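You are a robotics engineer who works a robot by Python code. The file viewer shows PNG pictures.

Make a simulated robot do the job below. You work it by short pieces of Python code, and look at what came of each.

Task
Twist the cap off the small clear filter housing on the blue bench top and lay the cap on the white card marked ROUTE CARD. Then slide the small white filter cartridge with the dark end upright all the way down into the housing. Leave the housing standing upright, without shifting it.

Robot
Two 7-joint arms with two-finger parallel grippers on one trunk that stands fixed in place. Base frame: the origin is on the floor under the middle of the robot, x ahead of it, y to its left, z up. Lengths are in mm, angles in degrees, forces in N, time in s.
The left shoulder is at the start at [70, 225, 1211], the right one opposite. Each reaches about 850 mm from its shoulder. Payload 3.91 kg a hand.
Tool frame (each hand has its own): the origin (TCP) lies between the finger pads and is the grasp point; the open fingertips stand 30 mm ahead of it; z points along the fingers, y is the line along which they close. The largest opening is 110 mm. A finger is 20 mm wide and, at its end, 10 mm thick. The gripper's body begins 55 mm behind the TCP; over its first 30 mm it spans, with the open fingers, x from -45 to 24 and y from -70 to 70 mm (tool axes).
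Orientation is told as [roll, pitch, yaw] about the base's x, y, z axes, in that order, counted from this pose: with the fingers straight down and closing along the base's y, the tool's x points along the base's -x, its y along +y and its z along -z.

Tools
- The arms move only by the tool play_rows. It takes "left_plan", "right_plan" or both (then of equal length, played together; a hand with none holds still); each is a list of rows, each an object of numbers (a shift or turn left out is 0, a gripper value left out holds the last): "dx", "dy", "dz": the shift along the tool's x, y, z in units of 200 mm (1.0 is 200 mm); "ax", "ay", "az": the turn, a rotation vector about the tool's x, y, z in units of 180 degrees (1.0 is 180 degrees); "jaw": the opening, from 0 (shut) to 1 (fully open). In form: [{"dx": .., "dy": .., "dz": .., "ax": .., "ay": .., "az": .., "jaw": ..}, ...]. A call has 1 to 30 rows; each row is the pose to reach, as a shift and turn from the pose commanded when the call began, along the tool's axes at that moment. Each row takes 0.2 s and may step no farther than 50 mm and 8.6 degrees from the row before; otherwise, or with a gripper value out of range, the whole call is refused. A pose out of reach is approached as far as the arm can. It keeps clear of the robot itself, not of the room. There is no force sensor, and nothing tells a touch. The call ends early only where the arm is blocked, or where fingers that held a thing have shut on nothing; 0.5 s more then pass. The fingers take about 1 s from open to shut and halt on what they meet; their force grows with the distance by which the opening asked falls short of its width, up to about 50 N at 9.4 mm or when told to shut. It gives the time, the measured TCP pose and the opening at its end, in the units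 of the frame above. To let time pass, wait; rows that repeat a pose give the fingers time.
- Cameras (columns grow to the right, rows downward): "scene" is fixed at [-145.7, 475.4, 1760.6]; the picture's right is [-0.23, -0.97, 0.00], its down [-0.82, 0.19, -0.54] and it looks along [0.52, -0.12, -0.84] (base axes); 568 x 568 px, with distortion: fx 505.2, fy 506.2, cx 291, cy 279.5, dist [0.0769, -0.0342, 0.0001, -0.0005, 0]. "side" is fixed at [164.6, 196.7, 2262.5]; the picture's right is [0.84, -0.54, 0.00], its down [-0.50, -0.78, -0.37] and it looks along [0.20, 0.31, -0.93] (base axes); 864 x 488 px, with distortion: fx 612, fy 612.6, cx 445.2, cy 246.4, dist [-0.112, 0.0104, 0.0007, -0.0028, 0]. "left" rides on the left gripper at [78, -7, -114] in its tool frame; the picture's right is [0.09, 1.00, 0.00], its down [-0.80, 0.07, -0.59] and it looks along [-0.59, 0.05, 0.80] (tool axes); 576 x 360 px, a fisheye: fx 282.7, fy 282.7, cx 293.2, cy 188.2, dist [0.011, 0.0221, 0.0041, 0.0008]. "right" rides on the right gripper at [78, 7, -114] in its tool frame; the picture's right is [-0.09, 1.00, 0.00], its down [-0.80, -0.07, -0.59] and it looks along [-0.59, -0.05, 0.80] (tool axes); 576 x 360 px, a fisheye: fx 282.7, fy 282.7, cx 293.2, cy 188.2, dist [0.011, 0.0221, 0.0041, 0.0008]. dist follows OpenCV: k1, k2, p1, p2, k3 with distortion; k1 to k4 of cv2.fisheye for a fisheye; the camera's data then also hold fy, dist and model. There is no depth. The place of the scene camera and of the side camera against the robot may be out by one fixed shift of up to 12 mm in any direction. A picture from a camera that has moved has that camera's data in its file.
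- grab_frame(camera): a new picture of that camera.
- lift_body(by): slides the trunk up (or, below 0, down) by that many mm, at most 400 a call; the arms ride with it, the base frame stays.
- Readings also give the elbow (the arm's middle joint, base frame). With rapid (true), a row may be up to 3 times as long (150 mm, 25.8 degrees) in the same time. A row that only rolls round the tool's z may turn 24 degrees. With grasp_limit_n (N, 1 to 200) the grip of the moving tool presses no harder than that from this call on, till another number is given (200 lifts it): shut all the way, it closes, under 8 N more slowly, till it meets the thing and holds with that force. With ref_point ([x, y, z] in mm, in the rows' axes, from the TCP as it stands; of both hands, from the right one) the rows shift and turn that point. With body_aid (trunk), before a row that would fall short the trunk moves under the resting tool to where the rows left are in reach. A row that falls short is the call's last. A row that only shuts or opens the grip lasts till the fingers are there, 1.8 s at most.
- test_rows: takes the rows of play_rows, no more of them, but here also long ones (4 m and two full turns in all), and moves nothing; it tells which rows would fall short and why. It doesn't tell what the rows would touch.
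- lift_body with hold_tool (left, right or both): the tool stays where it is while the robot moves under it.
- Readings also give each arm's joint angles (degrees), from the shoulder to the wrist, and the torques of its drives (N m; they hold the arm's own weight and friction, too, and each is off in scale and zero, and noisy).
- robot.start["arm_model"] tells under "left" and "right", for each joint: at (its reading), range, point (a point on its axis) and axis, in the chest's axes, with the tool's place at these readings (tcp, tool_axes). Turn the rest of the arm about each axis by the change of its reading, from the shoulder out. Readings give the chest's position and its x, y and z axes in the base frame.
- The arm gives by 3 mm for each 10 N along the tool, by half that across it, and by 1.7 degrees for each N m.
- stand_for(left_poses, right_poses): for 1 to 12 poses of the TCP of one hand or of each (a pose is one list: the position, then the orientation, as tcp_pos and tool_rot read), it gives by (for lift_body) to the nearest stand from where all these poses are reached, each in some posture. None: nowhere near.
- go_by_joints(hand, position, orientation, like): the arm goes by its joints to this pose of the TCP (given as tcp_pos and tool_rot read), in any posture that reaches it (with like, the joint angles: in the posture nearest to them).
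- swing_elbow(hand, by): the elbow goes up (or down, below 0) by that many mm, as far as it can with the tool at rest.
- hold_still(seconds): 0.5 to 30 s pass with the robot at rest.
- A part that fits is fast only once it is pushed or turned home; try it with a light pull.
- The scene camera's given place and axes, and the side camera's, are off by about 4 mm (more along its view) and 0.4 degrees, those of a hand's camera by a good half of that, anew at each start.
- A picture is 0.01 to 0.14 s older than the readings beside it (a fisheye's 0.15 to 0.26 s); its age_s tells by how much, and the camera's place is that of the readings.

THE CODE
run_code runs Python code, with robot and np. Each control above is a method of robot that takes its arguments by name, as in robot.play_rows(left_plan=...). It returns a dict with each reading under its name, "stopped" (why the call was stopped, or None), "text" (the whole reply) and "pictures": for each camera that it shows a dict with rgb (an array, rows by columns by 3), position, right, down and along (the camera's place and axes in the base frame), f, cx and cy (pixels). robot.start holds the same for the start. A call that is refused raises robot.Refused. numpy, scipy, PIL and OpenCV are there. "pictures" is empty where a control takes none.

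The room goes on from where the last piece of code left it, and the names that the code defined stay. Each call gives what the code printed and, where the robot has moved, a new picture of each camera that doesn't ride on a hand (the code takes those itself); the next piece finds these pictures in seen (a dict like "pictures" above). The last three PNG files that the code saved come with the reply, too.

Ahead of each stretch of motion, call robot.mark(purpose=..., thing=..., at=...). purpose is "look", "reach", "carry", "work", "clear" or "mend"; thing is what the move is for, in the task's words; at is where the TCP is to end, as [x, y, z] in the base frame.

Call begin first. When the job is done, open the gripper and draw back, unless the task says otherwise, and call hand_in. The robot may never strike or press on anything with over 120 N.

Request:
begin()

```text
The code runs in /workdir/runs/start0.
clock: 0.0
left_tcp_pos: [306.2, 416.3, 1198.1]
left_tool_rot: [-0.1, 0.0, 0.0]
left_gripper_width: 110.0
left_joint angles: [21.4, 142.1, -4.9, 117.8, -83.8, 52.8, 108.1]
left_joint torques: [4.14, 8.93, 4.96, -6.99, 0.01, -0.03, -0.05]
left_elbow: [1.4, 410.4, 1440.5]
right_tcp_pos: [373.0, 46.1, 1242.2]
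right_tool_rot: [0.1, 0.1, -0.1]
right_gripper_width: 109.9
right_joint angles: [149.9, 2.8, -104.0, 88.3, -83.7, 60.0, 171.2]
right_joint torques: [11.15, 6.0, 4.14, -7.13, 0.0, 0.01, 0.03]
right_elbow: [223.3, -220.0, 1468.4]
trunk travel left (down, up): [-706.0, 234.0]
chest position: [4.2, 1.9, 1210.7]
chest axes: [[1.0, 0.0, -0.0025], [0.0, 1.0, -0.0019], [0.0025, 0.0019, 1.0]]
at 0 s; pictures: scene, side
```

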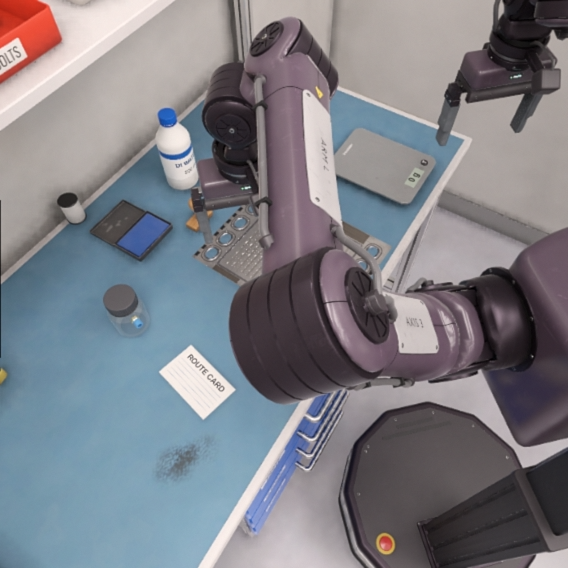

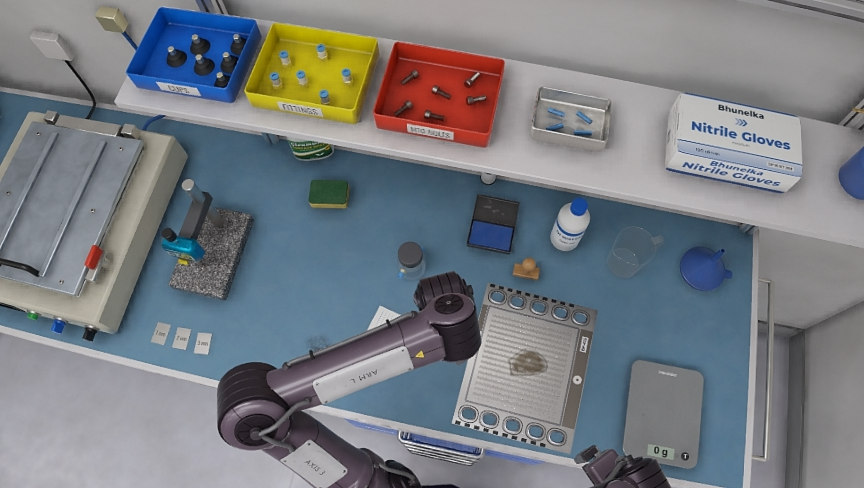

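```python
import json, os
from PIL import Image
s=robot.start
for k,v in s.items():
    if k=='pictures':
        for c,p in v.items():
            print(c,{a:(b if a!='rgb' else b.shape) for a,b in p.items()})
    else: print(k,v)
print([m for m in dir(robot) if not m.startswith('_')])
P={}
for c in ['scene','side','left','right']:
    r=robot.grab_frame(camera=c)
    P[c]=r['pictures'][c]
    print(c,{a:(b if a!='rgb' else b.shape) for a,b in P[c].items()})
Image.fromarray(P['left']['rgb']).resize((1152,720),Image.LANCZOS).save('l.png')
Image.fromarray(P['right']['rgb']).resize((1152,720),Image.LANCZOS).save('r.png')
Image.fromarray(P['scene']['rgb']).crop((0,150,284,434)).resize((1136,1136),Image.LANCZOS).save('s.png')
```

```text
stopped None
text clock: 0.0
left_tcp_pos: [306.2, 416.3, 1198.1]
left_tool_rot: [-0.1, 0.0, 0.0]
left_gripper_width: 110.0
left_joint angles: [21.4, 142.1, -4.9, 117.8, -83.8, 52.8, 108.1]
left_joint torques: [4.14, 8.93, 4.96, -6.99, 0.01, -0.03, -0.05]
left_elbow: [1.4, 410.4, 1440.5]
right_tcp_pos: [373.0, 46.1, 1242.2]
right_tool_rot: [0.1, 0.1, -0.1]
right_gripper_width: 109.9
right_joint angles: [149.9, 2.8, -104.0, 88.3, -83.7, 60.0, 171.2]
right_joint torques: [11.15, 6.0, 4.14, -7.13, 0.0, 0.01, 0.03]
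right_elbow: [223.3, -220.0, 1468.4]
trunk travel left (down, up): [-706.0, 234.0]
chest position: [4.2, 1.9, 1210.7]
chest axes: [[1.0, 0.0, -0.0025], [0.0, 1.0, -0.0019], [0.0025, 0.0019, 1.0]]
clock 0.0
left_tcp_pos [306.2, 416.3, 1198.1]
left_tool_rot [-0.1, 0.0, 0.0]
left_gripper_width 110.0
left_joint angles [21.4, 142.1, -4.9, 117.8, -83.8, 52.8, 108.1]
left_joint torques [4.14, 8.93, 4.96, -6.99, 0.01, -0.03, -0.05]
left_elbow [1.4, 410.4, 1440.5]
right_tcp_pos [373.0, 46.1, 1242.2]
right_tool_rot [0.1, 0.1, -0.1]
right_gripper_width 109.9
right_joint angles [149.9, 2.8, -104.0, 88.3, -83.7, 60.0, 171.2]
right_joint torques [11.15, 6.0, 4.14, -7.13, 0.0, 0.01, 0.03]
right_elbow [223.3, -220.0, 1468.4]
trunk travel left (down, up) [-706.0, 234.0]
chest position [4.2, 1.9, 1210.7]
chest axes [[1.0, 0.0, -0.0025], [0.0, 1.0, -0.0019], [0.0025, 0.0019, 1.0]]
scene {'position': array([-145.7,  475.4, 1760.6]), 'right': array([-0.2291, -0.9734,  0.    ]), 'down': array([-0.8219,  0.1934, -0.5359]), 'along': array([ 0.5216, -0.1227, -0.8443]), 'f': 505.2, 'cx': 291.0, 'cy': 279.5, 'fy': 506.2, 'dist': array([ 0.0769, -0.0342,  0.0001, -0.0005,  0.    ]), 'model': 'radial', 'age_s': 0.063, 'rgb': (568, 568, 3)}
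right {'position': array([ 294.5,   54.1, 1355.6]), 'right': array([ 0.091 ,  0.9959, -0.0021]), 'down': array([ 0.8023, -0.072 ,  0.5926]), 'along': array([ 0.59  , -0.0556, -0.8055]), 'f': 282.7, 'cx': 293.2, 'cy': 188.2, 'fy': 282.7, 'dist': array([0.011 , 0.0221, 0.0041, 0.0008]), 'model': 'fisheye', 'age_s': 0.242, 'rgb': (360, 576, 3)}
left {'position': array([ 228.3,  411.2, 1311.5]), 'right': array([-8.690e-02,  9.962e-01,  3.000e-04]), 'down': array([0.8018, 0.0697, 0.5935]), 'along': array([ 0.5913,  0.0518, -0.8048]), 'f': 282.7, 'cx': 293.2, 'cy': 188.2, 'fy': 282.7, 'dist': array([0.011 , 0.0221, 0.0041, 0.0008]), 'model': 'fisheye', 'age_s': 0.184, 'rgb': (360, 576, 3)}
side {'position': array([ 164.6,  196.7, 2262.5]), 'right': array([ 0.8399, -0.5427,  0.    ]), 'down': array([-0.5037, -0.7796, -0.3723]), 'along': array([ 0.202 ,  0.3127, -0.9281]), 'f': 612.0, 'cx': 445.2, 'cy': 246.4, 'fy': 612.6, 'dist': array([-0.112 ,  0.0104,  0.0007, -0.0028,  0.    ]), 'model': 'radial', 'age_s': 0.104, 'rgb': (488, 864, 3)}
arm_model {'left': {'at': [21.4, 142.09, -4.89, 117.81, -83.81, 52.76, 108.09], 'range': [[-66.0, 170.0], [-23.0, 147.0], [-147.0, 147.0], [2.0, 144.0], [-84.0, 84.0], [-115.0, 115.0], [-172.0, 172.0]], 'point': [[67.0, 152.7, 0.6], [67.0, 222.7, 0.8], [40.9, 277.9, 66.9], [-1.0, 408.0, 227.6], [279.7, 354.8, 225.8], [298.4, 411.6, 180.7], [298.6, 411.8, 125.7]], 'axis': [[0.0, -1.0, -0.0019], [0.9302, -0.0007, 0.3671], [0.2897, -0.613, -0.735], [0.1455, 0.7872, -0.5992], [-0.1851, -0.5733, -0.7981], [-0.9506, 0.3105, -0.0027], [-0.0036, -0.0024, 1.0]], 'slides': [False, False, False, False, False, False, False], 'tcp': [299.1, 412.1, -9.3], 'tool_axes': [[-1.0, 0.0001, -0.0036], [0.0001, 1.0, 0.0024], [0.0036, 0.0024, -1.0]]}, 'right': {'at':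 [149.9, 2.83, -103.95, 88.27, -83.69, 59.96, 171.2], 'range': [[-66.0, 170.0], [-23.0, 147.0], [-147.0, 147.0], [2.0, 144.0], [-84.0, 84.0], [-115.0, 115.0], [-172.0, 172.0]], 'point': [[67.0, -157.3, 0.1], [67.0, -227.3, -0.1], [111.9, -231.8, 77.8], [221.3, -223.2, 258.0], [301.7, 51.0, 260.8], [366.0, 41.1, 223.5], [366.2, 41.2, 168.5]], 'axis': [[0.0, -1.0, -0.0019], [0.8664, 0.0009, -0.4993], [0.4987, -0.051, 0.8653], [-0.8349, 0.2399, 0.4953], [0.4914, -0.0802, 0.8672], [0.1545, 0.988, 0.0038], [0.0036, 0.0033, -1.0]], 'slides': [False, False, False, False, False, False, False], 'tcp': [366.7, 41.7, 33.5], 'tool_axes': [[-1.0, 0.0015, -0.0036], [0.0015, 1.0, 0.0033], [0.0036, 0.0033, -1.0]]}}
['Refused', 'start']
scene {'position': array([-145.7,  475.4, 1760.6]), 'right': array([-0.2291, -0.9734,  0.    ]), 'down': array([-0.8219,  0.1934, -0.5359]), 'along': array([ 0.5216, -0.1227, -0.8443]), 'f': 505.2, 'cx': 291.0, 'cy': 279.5, 'fy': 506.2, 'dist': array([ 0.0769, -0.0342,  0.0001, -0.0005,  0.    ]), 'model': 'radial', 'age_s': 0.063, 'rgb': (568, 568, 3)}
side {'position': array([ 164.6,  196.7, 2262.5]), 'right': array([ 0.8399, -0.5427,  0.    ]), 'down': array([-0.5037, -0.7796, -0.3723]), 'along': array([ 0.202 ,  0.3127, -0.9281]), 'f': 612.0, 'cx': 445.2, 'cy': 246.4, 'fy': 612.6, 'dist': array([-0.112 ,  0.0104,  0.0007, -0.0028,  0.    ]), 'model': 'radial', 'age_s': 0.104, 'rgb': (488, 864, 3)}
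left {'position': array([ 228.3,  411.2, 1311.5]), 'right': array([-8.690e-02,  9.962e-01,  3.000e-04]), 'down': array([0.8018, 0.0697, 0.5935]), 'along': array([ 0.5913,  0.0518, -0.8048]), 'f': 282.7, 'cx': 293.2, 'cy': 188.2, 'fy': 282.7, 'dist': array([0.011 , 0.0221, 0.0041, 0.0008]), 'model': 'fisheye', 'age_s': 0.184, 'rgb': (360, 576, 3)}
right {'position': array([ 294.5,   54.1, 1355.6]), 'right': array([ 0.091 ,  0.9959, -0.0021]), 'down': array([ 0.8023, -0.072 ,  0.5926]), 'along': array([ 0.59  , -0.0556, -0.8055]), 'f': 282.7, 'cx': 293.2, 'cy': 188.2, 'fy': 282.7, 'dist': array([0.011 , 0.0221, 0.0041, 0.0008]), 'model': 'fisheye', 'age_s': 0.242, 'rgb': (360, 576, 3)}
at 0 s; pictures: l.png, r.png, s.png
```

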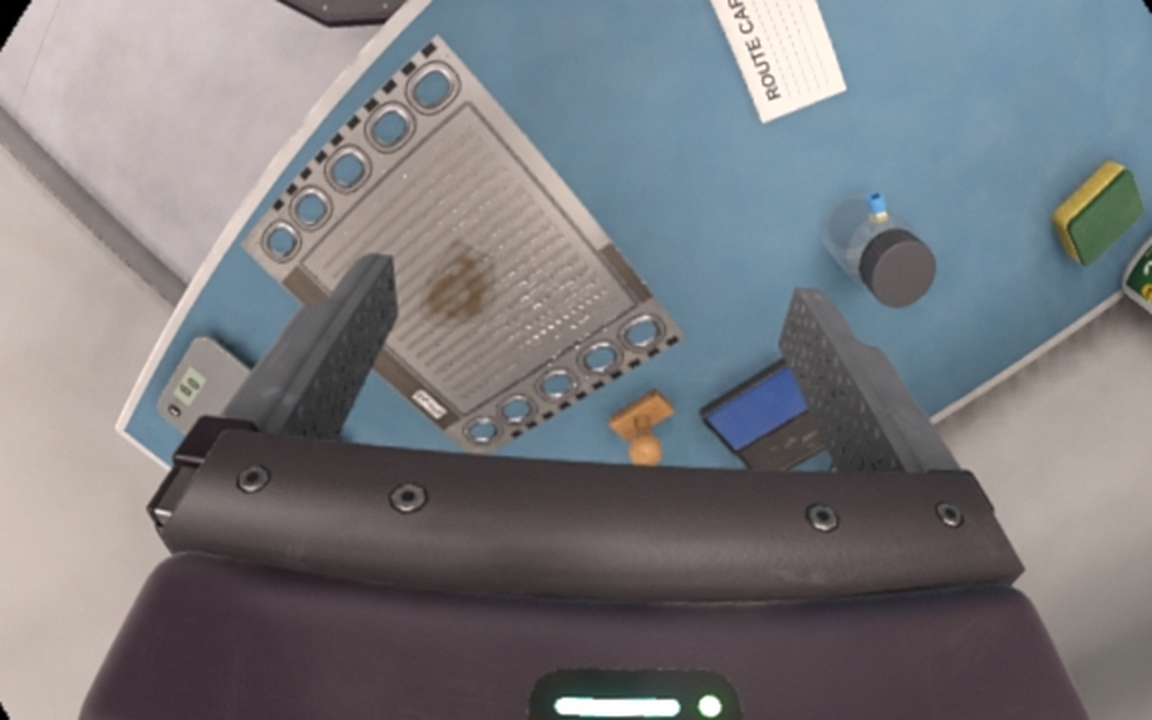

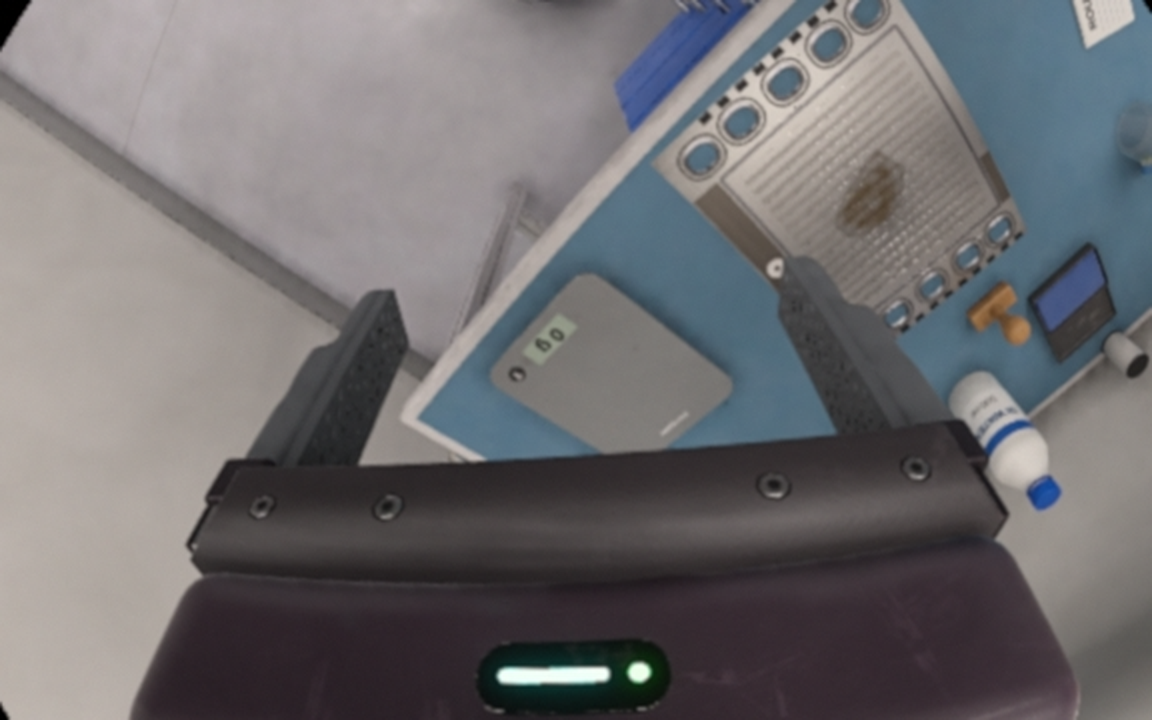

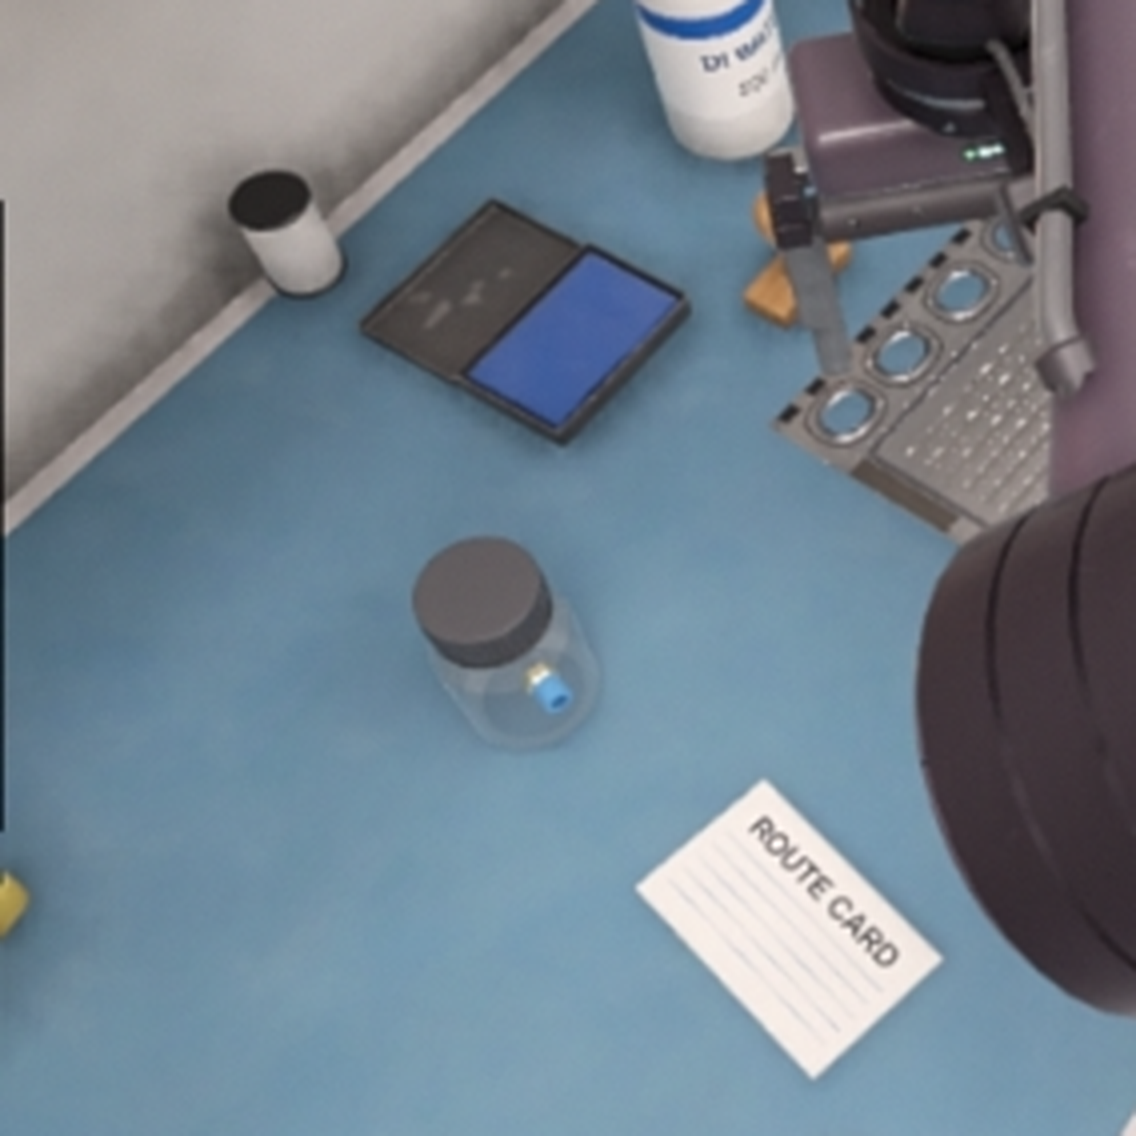

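```python
import cv2
from scipy.spatial.transform import Rotation as Rot
from scipy.optimize import least_squares
def K_(p): return np.array([[p['f'],0,p['cx']],[0,p.get('fy',p['f']),p['cy']],[0,0,1.]])
def Rc(p): return np.array([p['right'],p['down'],p['along']],float)
def ray(p,uv):
    pt=np.array(uv,float).reshape(1,1,2)
    if p['model']=='fisheye': n=cv2.fisheye.undistortPoints(pt,K_(p),np.array(p['dist'],float))
    else: n=cv2.undistortPoints(pt,K_(p),np.array(p['dist'],float))
    d=Rc(p).T@np.array([n[0,0,0],n[0,0,1],1.]); return np.array(p['position'],float),d/np.linalg.norm(d)
def proj(p,X):
    X=np.atleast_2d(np.array(X,float)); c=(X-p['position'])@Rc(p).T
    if p['model']=='fisheye':
        r=np.hypot(c[:,0],c[:,1])+1e-12; th=np.arctan2(r,c[:,2]); k=p['dist']
        td=th*(1+k[0]*th**2+k[1]*th**4+k[2]*th**6+k[3]*th**8)
        return np.c_[p['cx']+p['f']*td*c[:,0]/r,p['cy']+p['fy']*td*c[:,1]/r]
    uv,_=cv2.projectPoints(c.reshape(-1,1,3),np.zeros(3),np.zeros(3),K_(p),np.array(p['dist'],float))
    return uv.reshape(-1,2)
def tri(obs):
    A=np.zeros((3,3));b=np.zeros(3);rs=[ray(p,uv) for p,uv in obs]
    for o,d in rs:
        M=np.eye(3)-np.outer(d,d);A+=M;b+=M@o
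    X=np.linalg.solve(A,b)
    return X.round(1),[round(float(np.linalg.norm(np.cross(X-o,d))),1) for o,d in rs]
def onz(p,uv,z):
    o,d=ray(p,uv); return (o+d*(z-o[2])/d[2]).round(1)
from PIL import ImageDraw
def crop(p,c,half,scale,name=None,pts=None,grid=10,gain=1.0):
    hw,hh=(half,half) if np.isscalar(half) else half
    x0,y0=int(c[0]-hw),int(c[1]-hh)
    im=Image.fromarray(np.clip(p['rgb']*gain,0,255).astype(np.uint8)).crop((x0,y0,x0+2*hw,y0+2*hh)).resize((2*hw*scale,2*hh*scale),Image.BICUBIC)
    d=ImageDraw.Draw(im)
    f=lambda u,v:((u-x0+.5)*scale,(v-y0+.5)*scale)
    if grid:
        for u in range((x0//grid+1)*grid,x0+2*hw,grid):
            x,_=f(u,0); d.line([(x,0),(x,8)],fill='yellow'); d.text((x+2,8),str(u),fill='yellow')
        for v in range((y0//grid+1)*grid,y0+2*hh,grid):
            _,y=f(0,v); d.line([(0,y),(8,y)],fill='yellow'); d.text((10,y-5),str(v),fill='yellow')
    if pts is not None:
        for u,v in pts:
            x,y=f(u,v); d.ellipse([x-1.2,y-1.2,x+1.2,y+1.2],fill='red')
    if name: im.save(name)
    return im
def sheet(ims,name,cols=None):
    cols=cols or len(ims); rows=-(-len(ims)//cols)
    w=max(i.width for i in ims);h=max(i.height for i in ims)
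    S=Image.new('RGB',(w*cols,h*rows))
    for k,i in enumerate(ims): S.paste(i,((k%cols)*w,(k//cols)*h))
    S.save(name)
sheet([crop(P['scene'],(125,310),35,9),crop(P['side'],(411,262),35,9),crop(P['left'],(440,125),35,9)],'a.png')
sheet([crop(P['scene'],(71,208),35,9),crop(P['side'],(488,180),35,9),crop(P['right'],(550,177),35,9)],'b.png')
sheet([crop(P['scene'],(197,382),45,7),crop(P['side'],(385,320),45,7),crop(P['left'],(390,45),45,7)],'c.png')
```

```text
at 0 s; pictures: a.png, b.png, c.png
```

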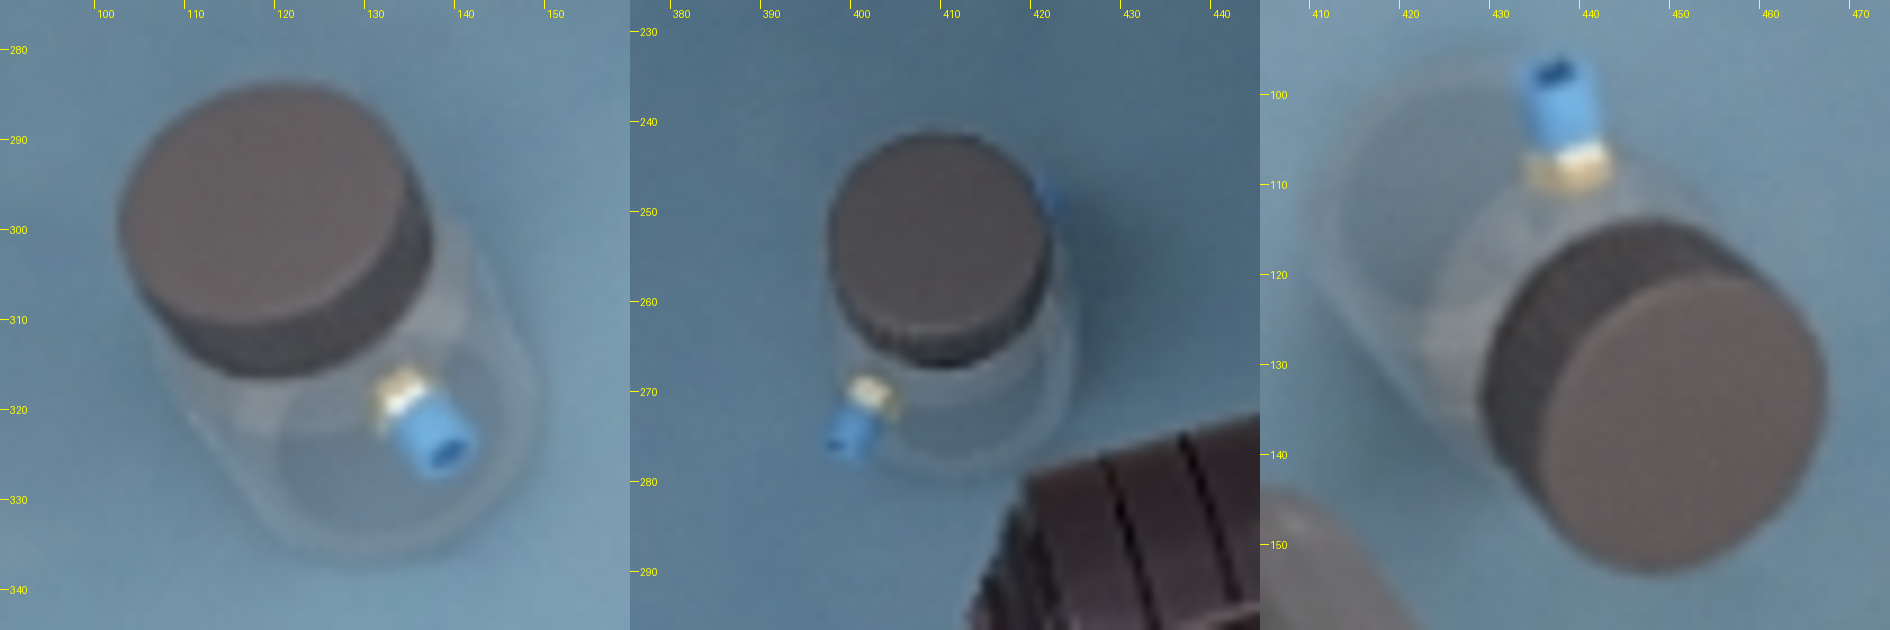

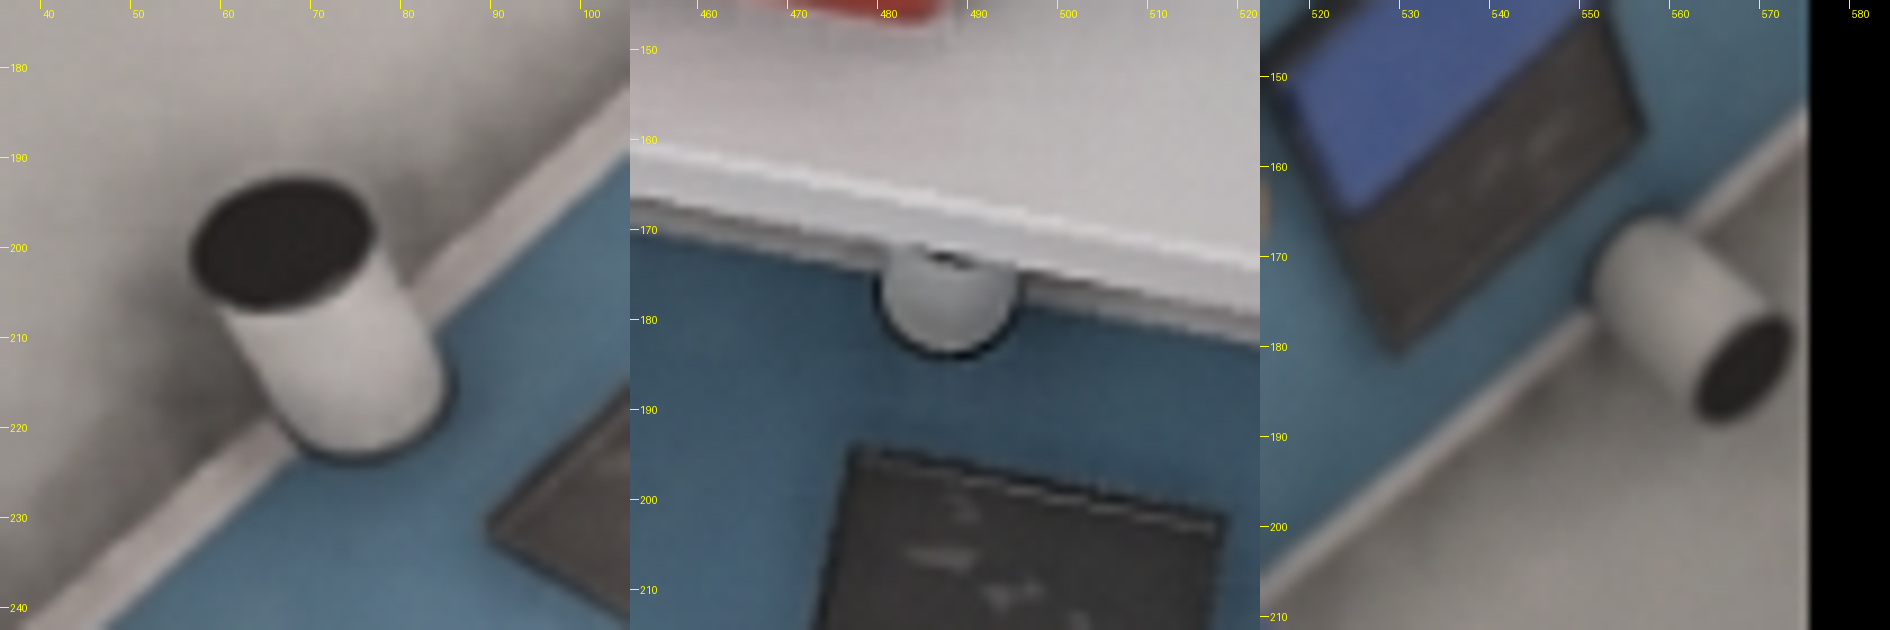

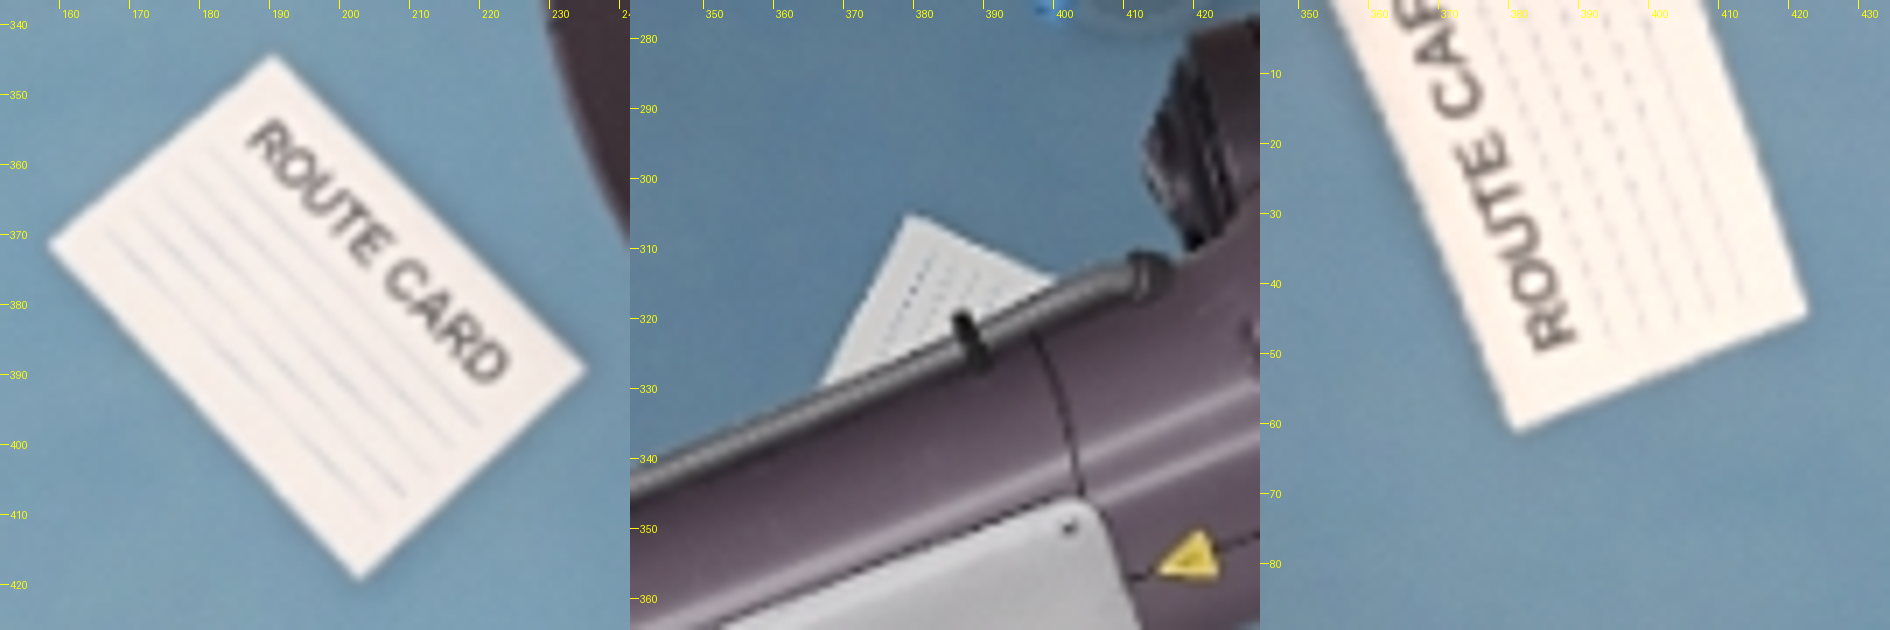

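```python
sc,sd,L,Rr=P['scene'],P['side'],P['left'],P['right']
print('cap top',tri([(sc,(118.5,297)),(sd,(409.5,252.3)),(L,(451.5,136.7))]))
print(' sc+sd',tri([(sc,(118.5,297)),(sd,(409.5,252.3))]))
print('fit tip',tri([(sc,(139.3,324.8)),(sd,(398.7,275.8)),(L,(437.2,97.6))]))
print('card c1',tri([(sc,(158.3,371.2)),(sd,(379.4,304.8)),(L,(423,44.5))]))
print('card c2',tri([(sc,(190.5,344)),(L,(381,61.7)),(Rr,(543.5,23))]))
print('cart top',tri([(sc,(66.8,199.7)),(Rr,(568.2,182.3))]))
print('cart bot',tri([(sc,(76,216.5)),(Rr,(557,172)),(sd,(487.7,176.5))]))
crop(sd,(500,280),(200,140),4,'a.png',grid=20)
crop(sc,(142,142),(142,142),4,'b.png',grid=20)
```

```text
cap top (array([372.8, 666.8, 964.6]), [8.2, 2.0, 6.5])
 sc+sd (array([369.7, 664.7, 979.3]), [3.9, 3.9])
fit tip (array([326. , 641. , 933.8]), [8.0, 1.3, 7.5])
card c1 (array([256.7, 624.6, 874.9]), [8.3, 0.9, 7.4])
card c2 (array([298.5, 561.4, 863.2]), [11.8, 4.3, 7.7])
cart top (array([678.8, 776.9, 910.6]), [8.9, 8.9])
cart bot (array([672. , 773.3, 862. ]), [9.0, 5.8, 4.0])
at 0 s; pictures: a.png, b.png
```

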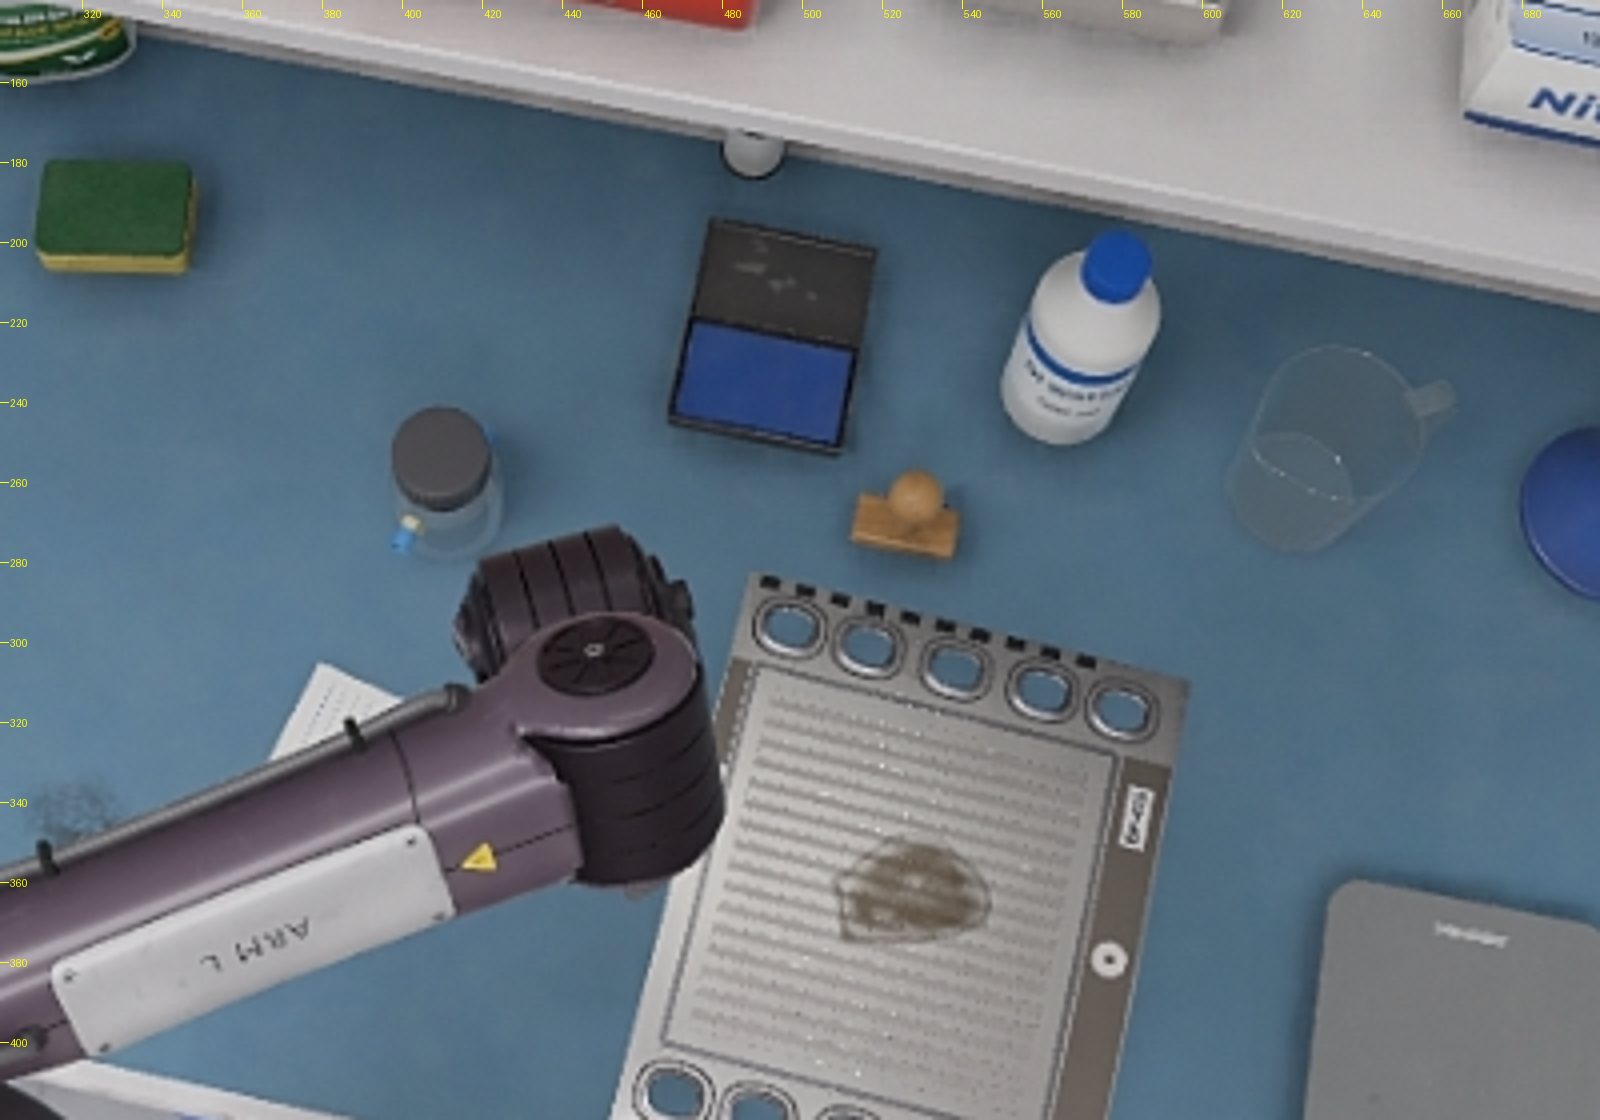

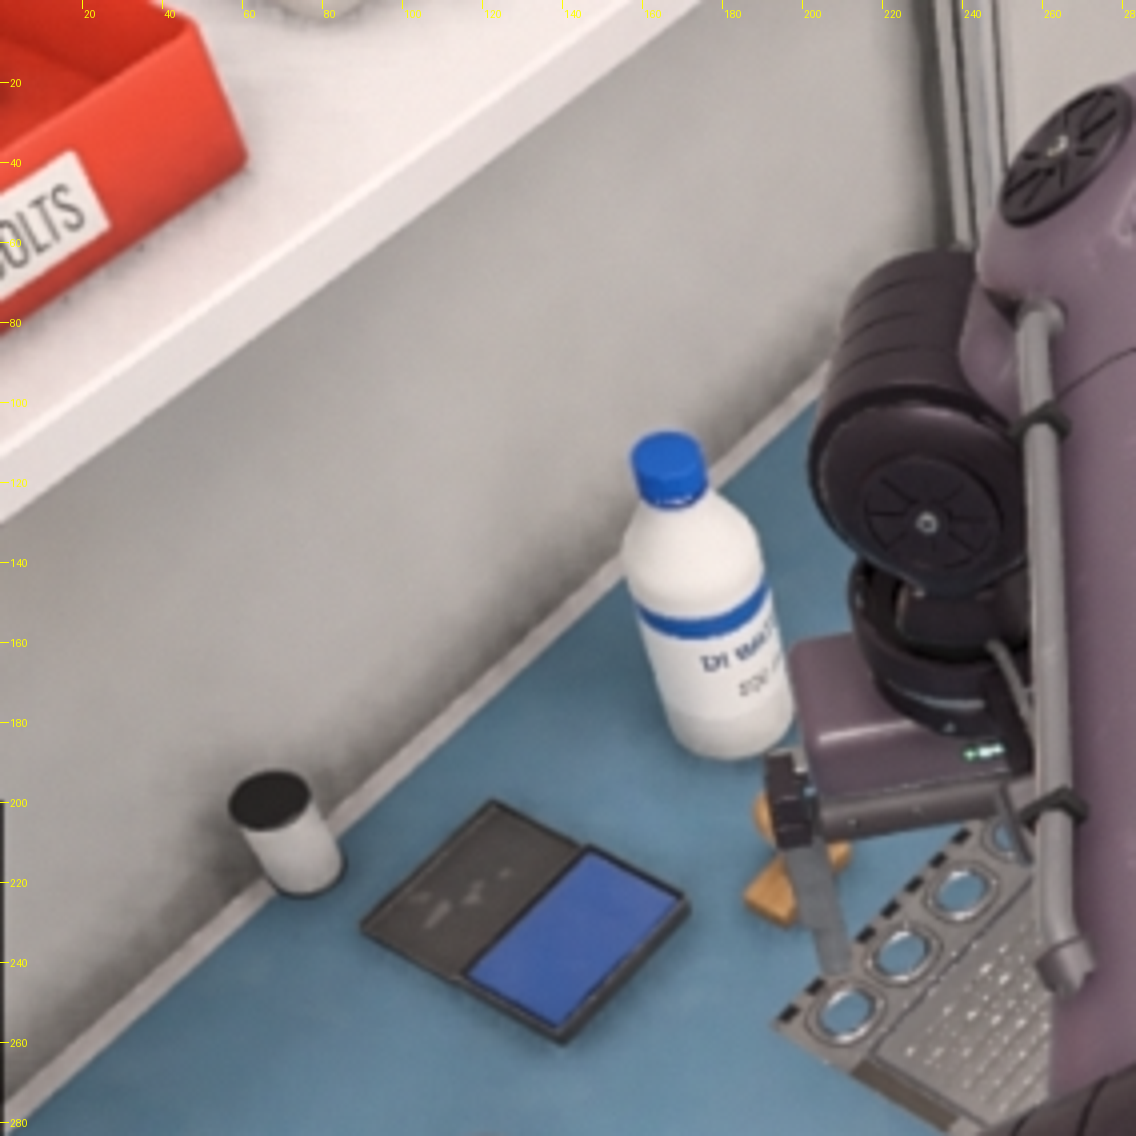

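```python
crop(L,(270,125),(160,125),5,'a.png',grid=20)
crop(Rr,(440,130),(136,130),5,'b.png',grid=20)
crop(sc,(330,190),(150,110),5,'c.png',grid=20)
```

```text
at 0 s; pictures: a.png, b.png, c.png
```

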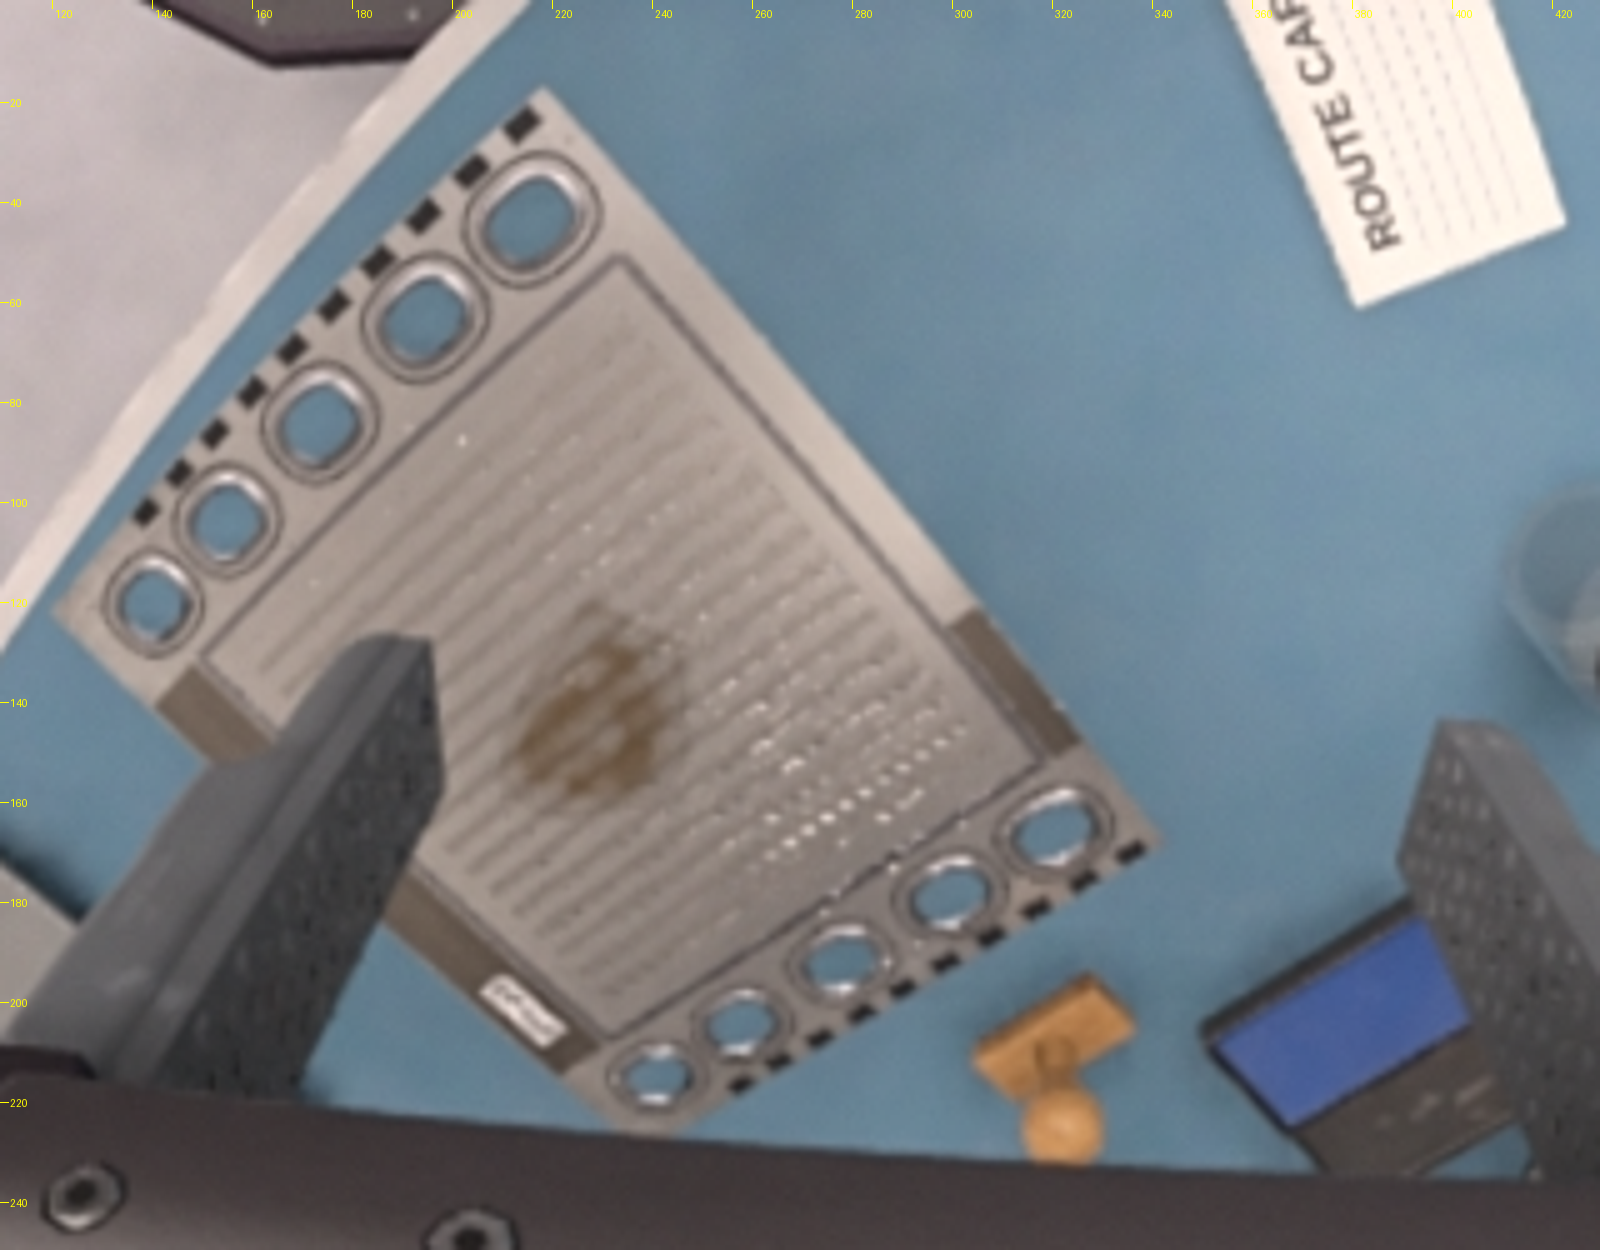

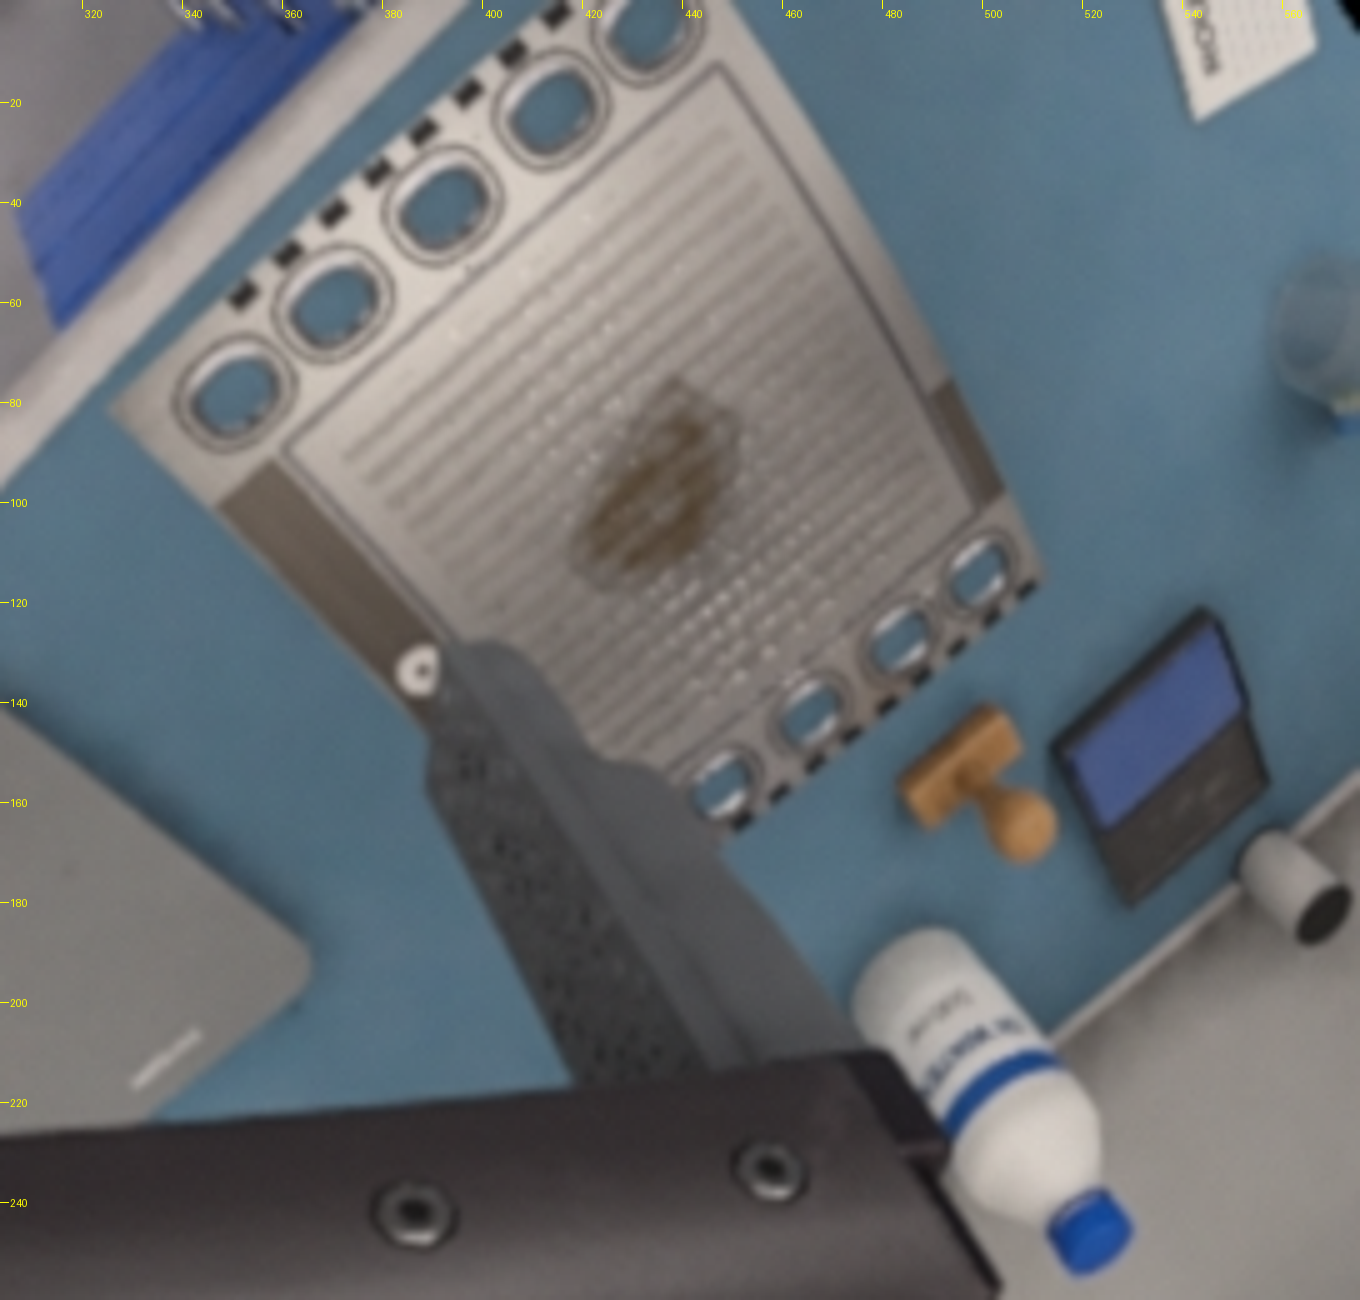

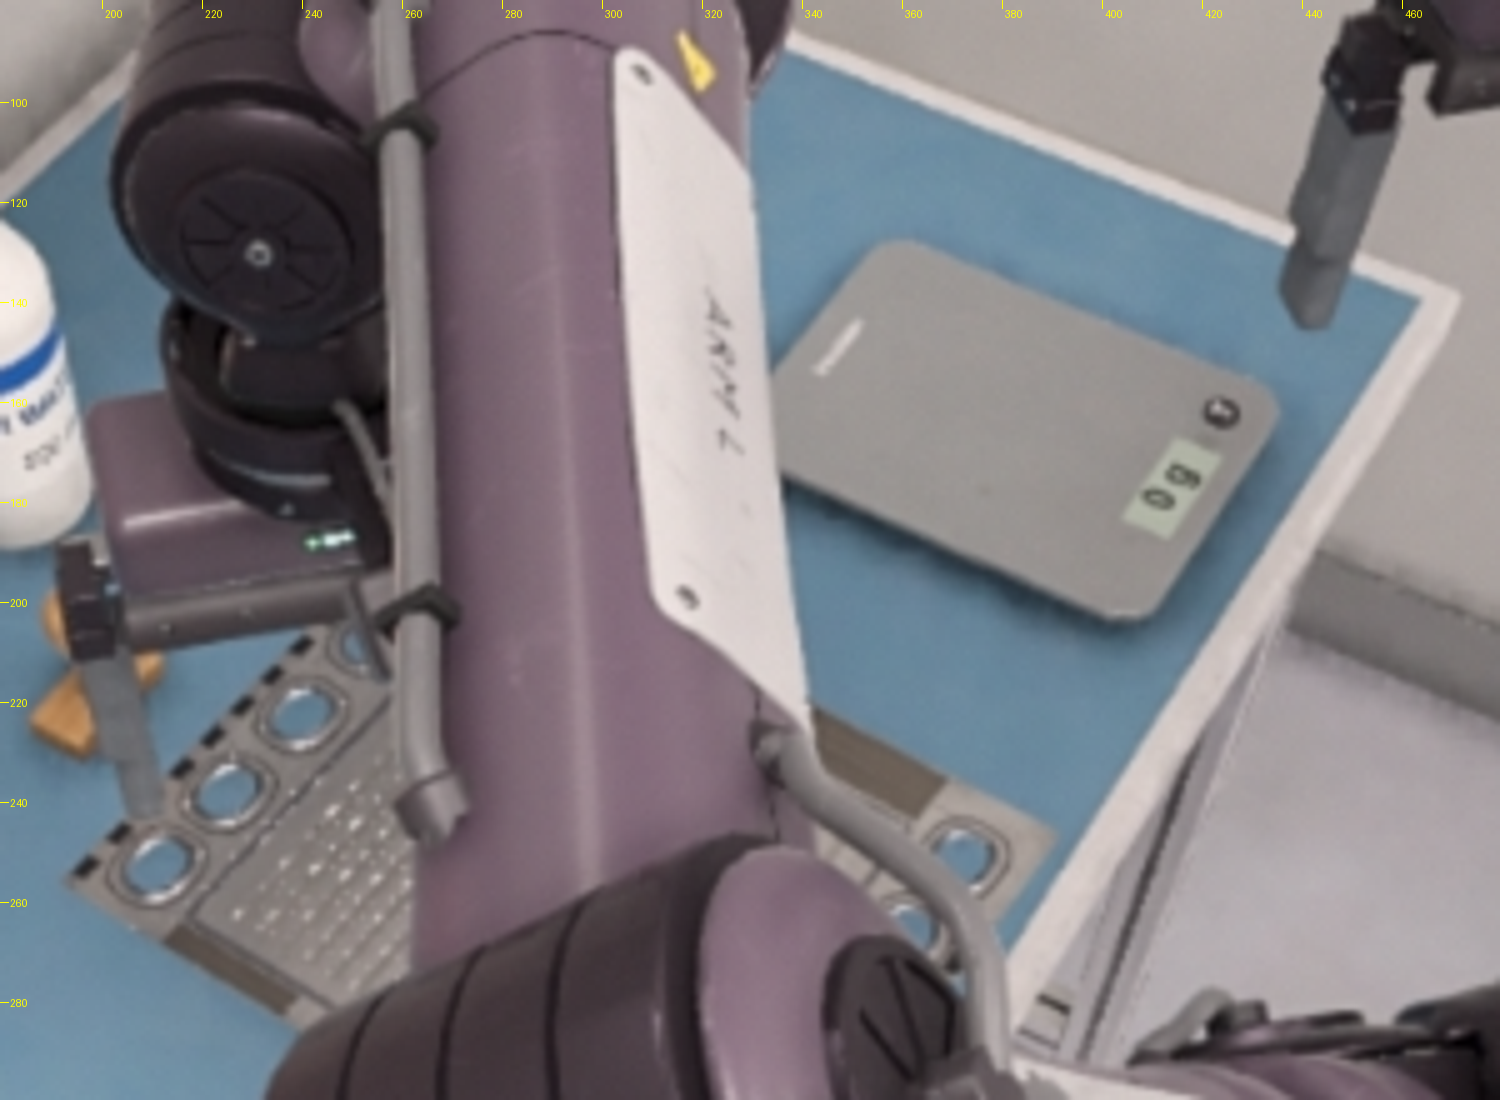

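```python
crop(sd,(600,378),(170,110),5,'a.png',grid=20)
crop(sc,(490,80),(78,80),7,'b.png',grid=10)
crop(sc,(235,200),(60,60),9,'c.png',grid=10)
```

```text
at 0 s; pictures: a.png, b.png, c.png
```

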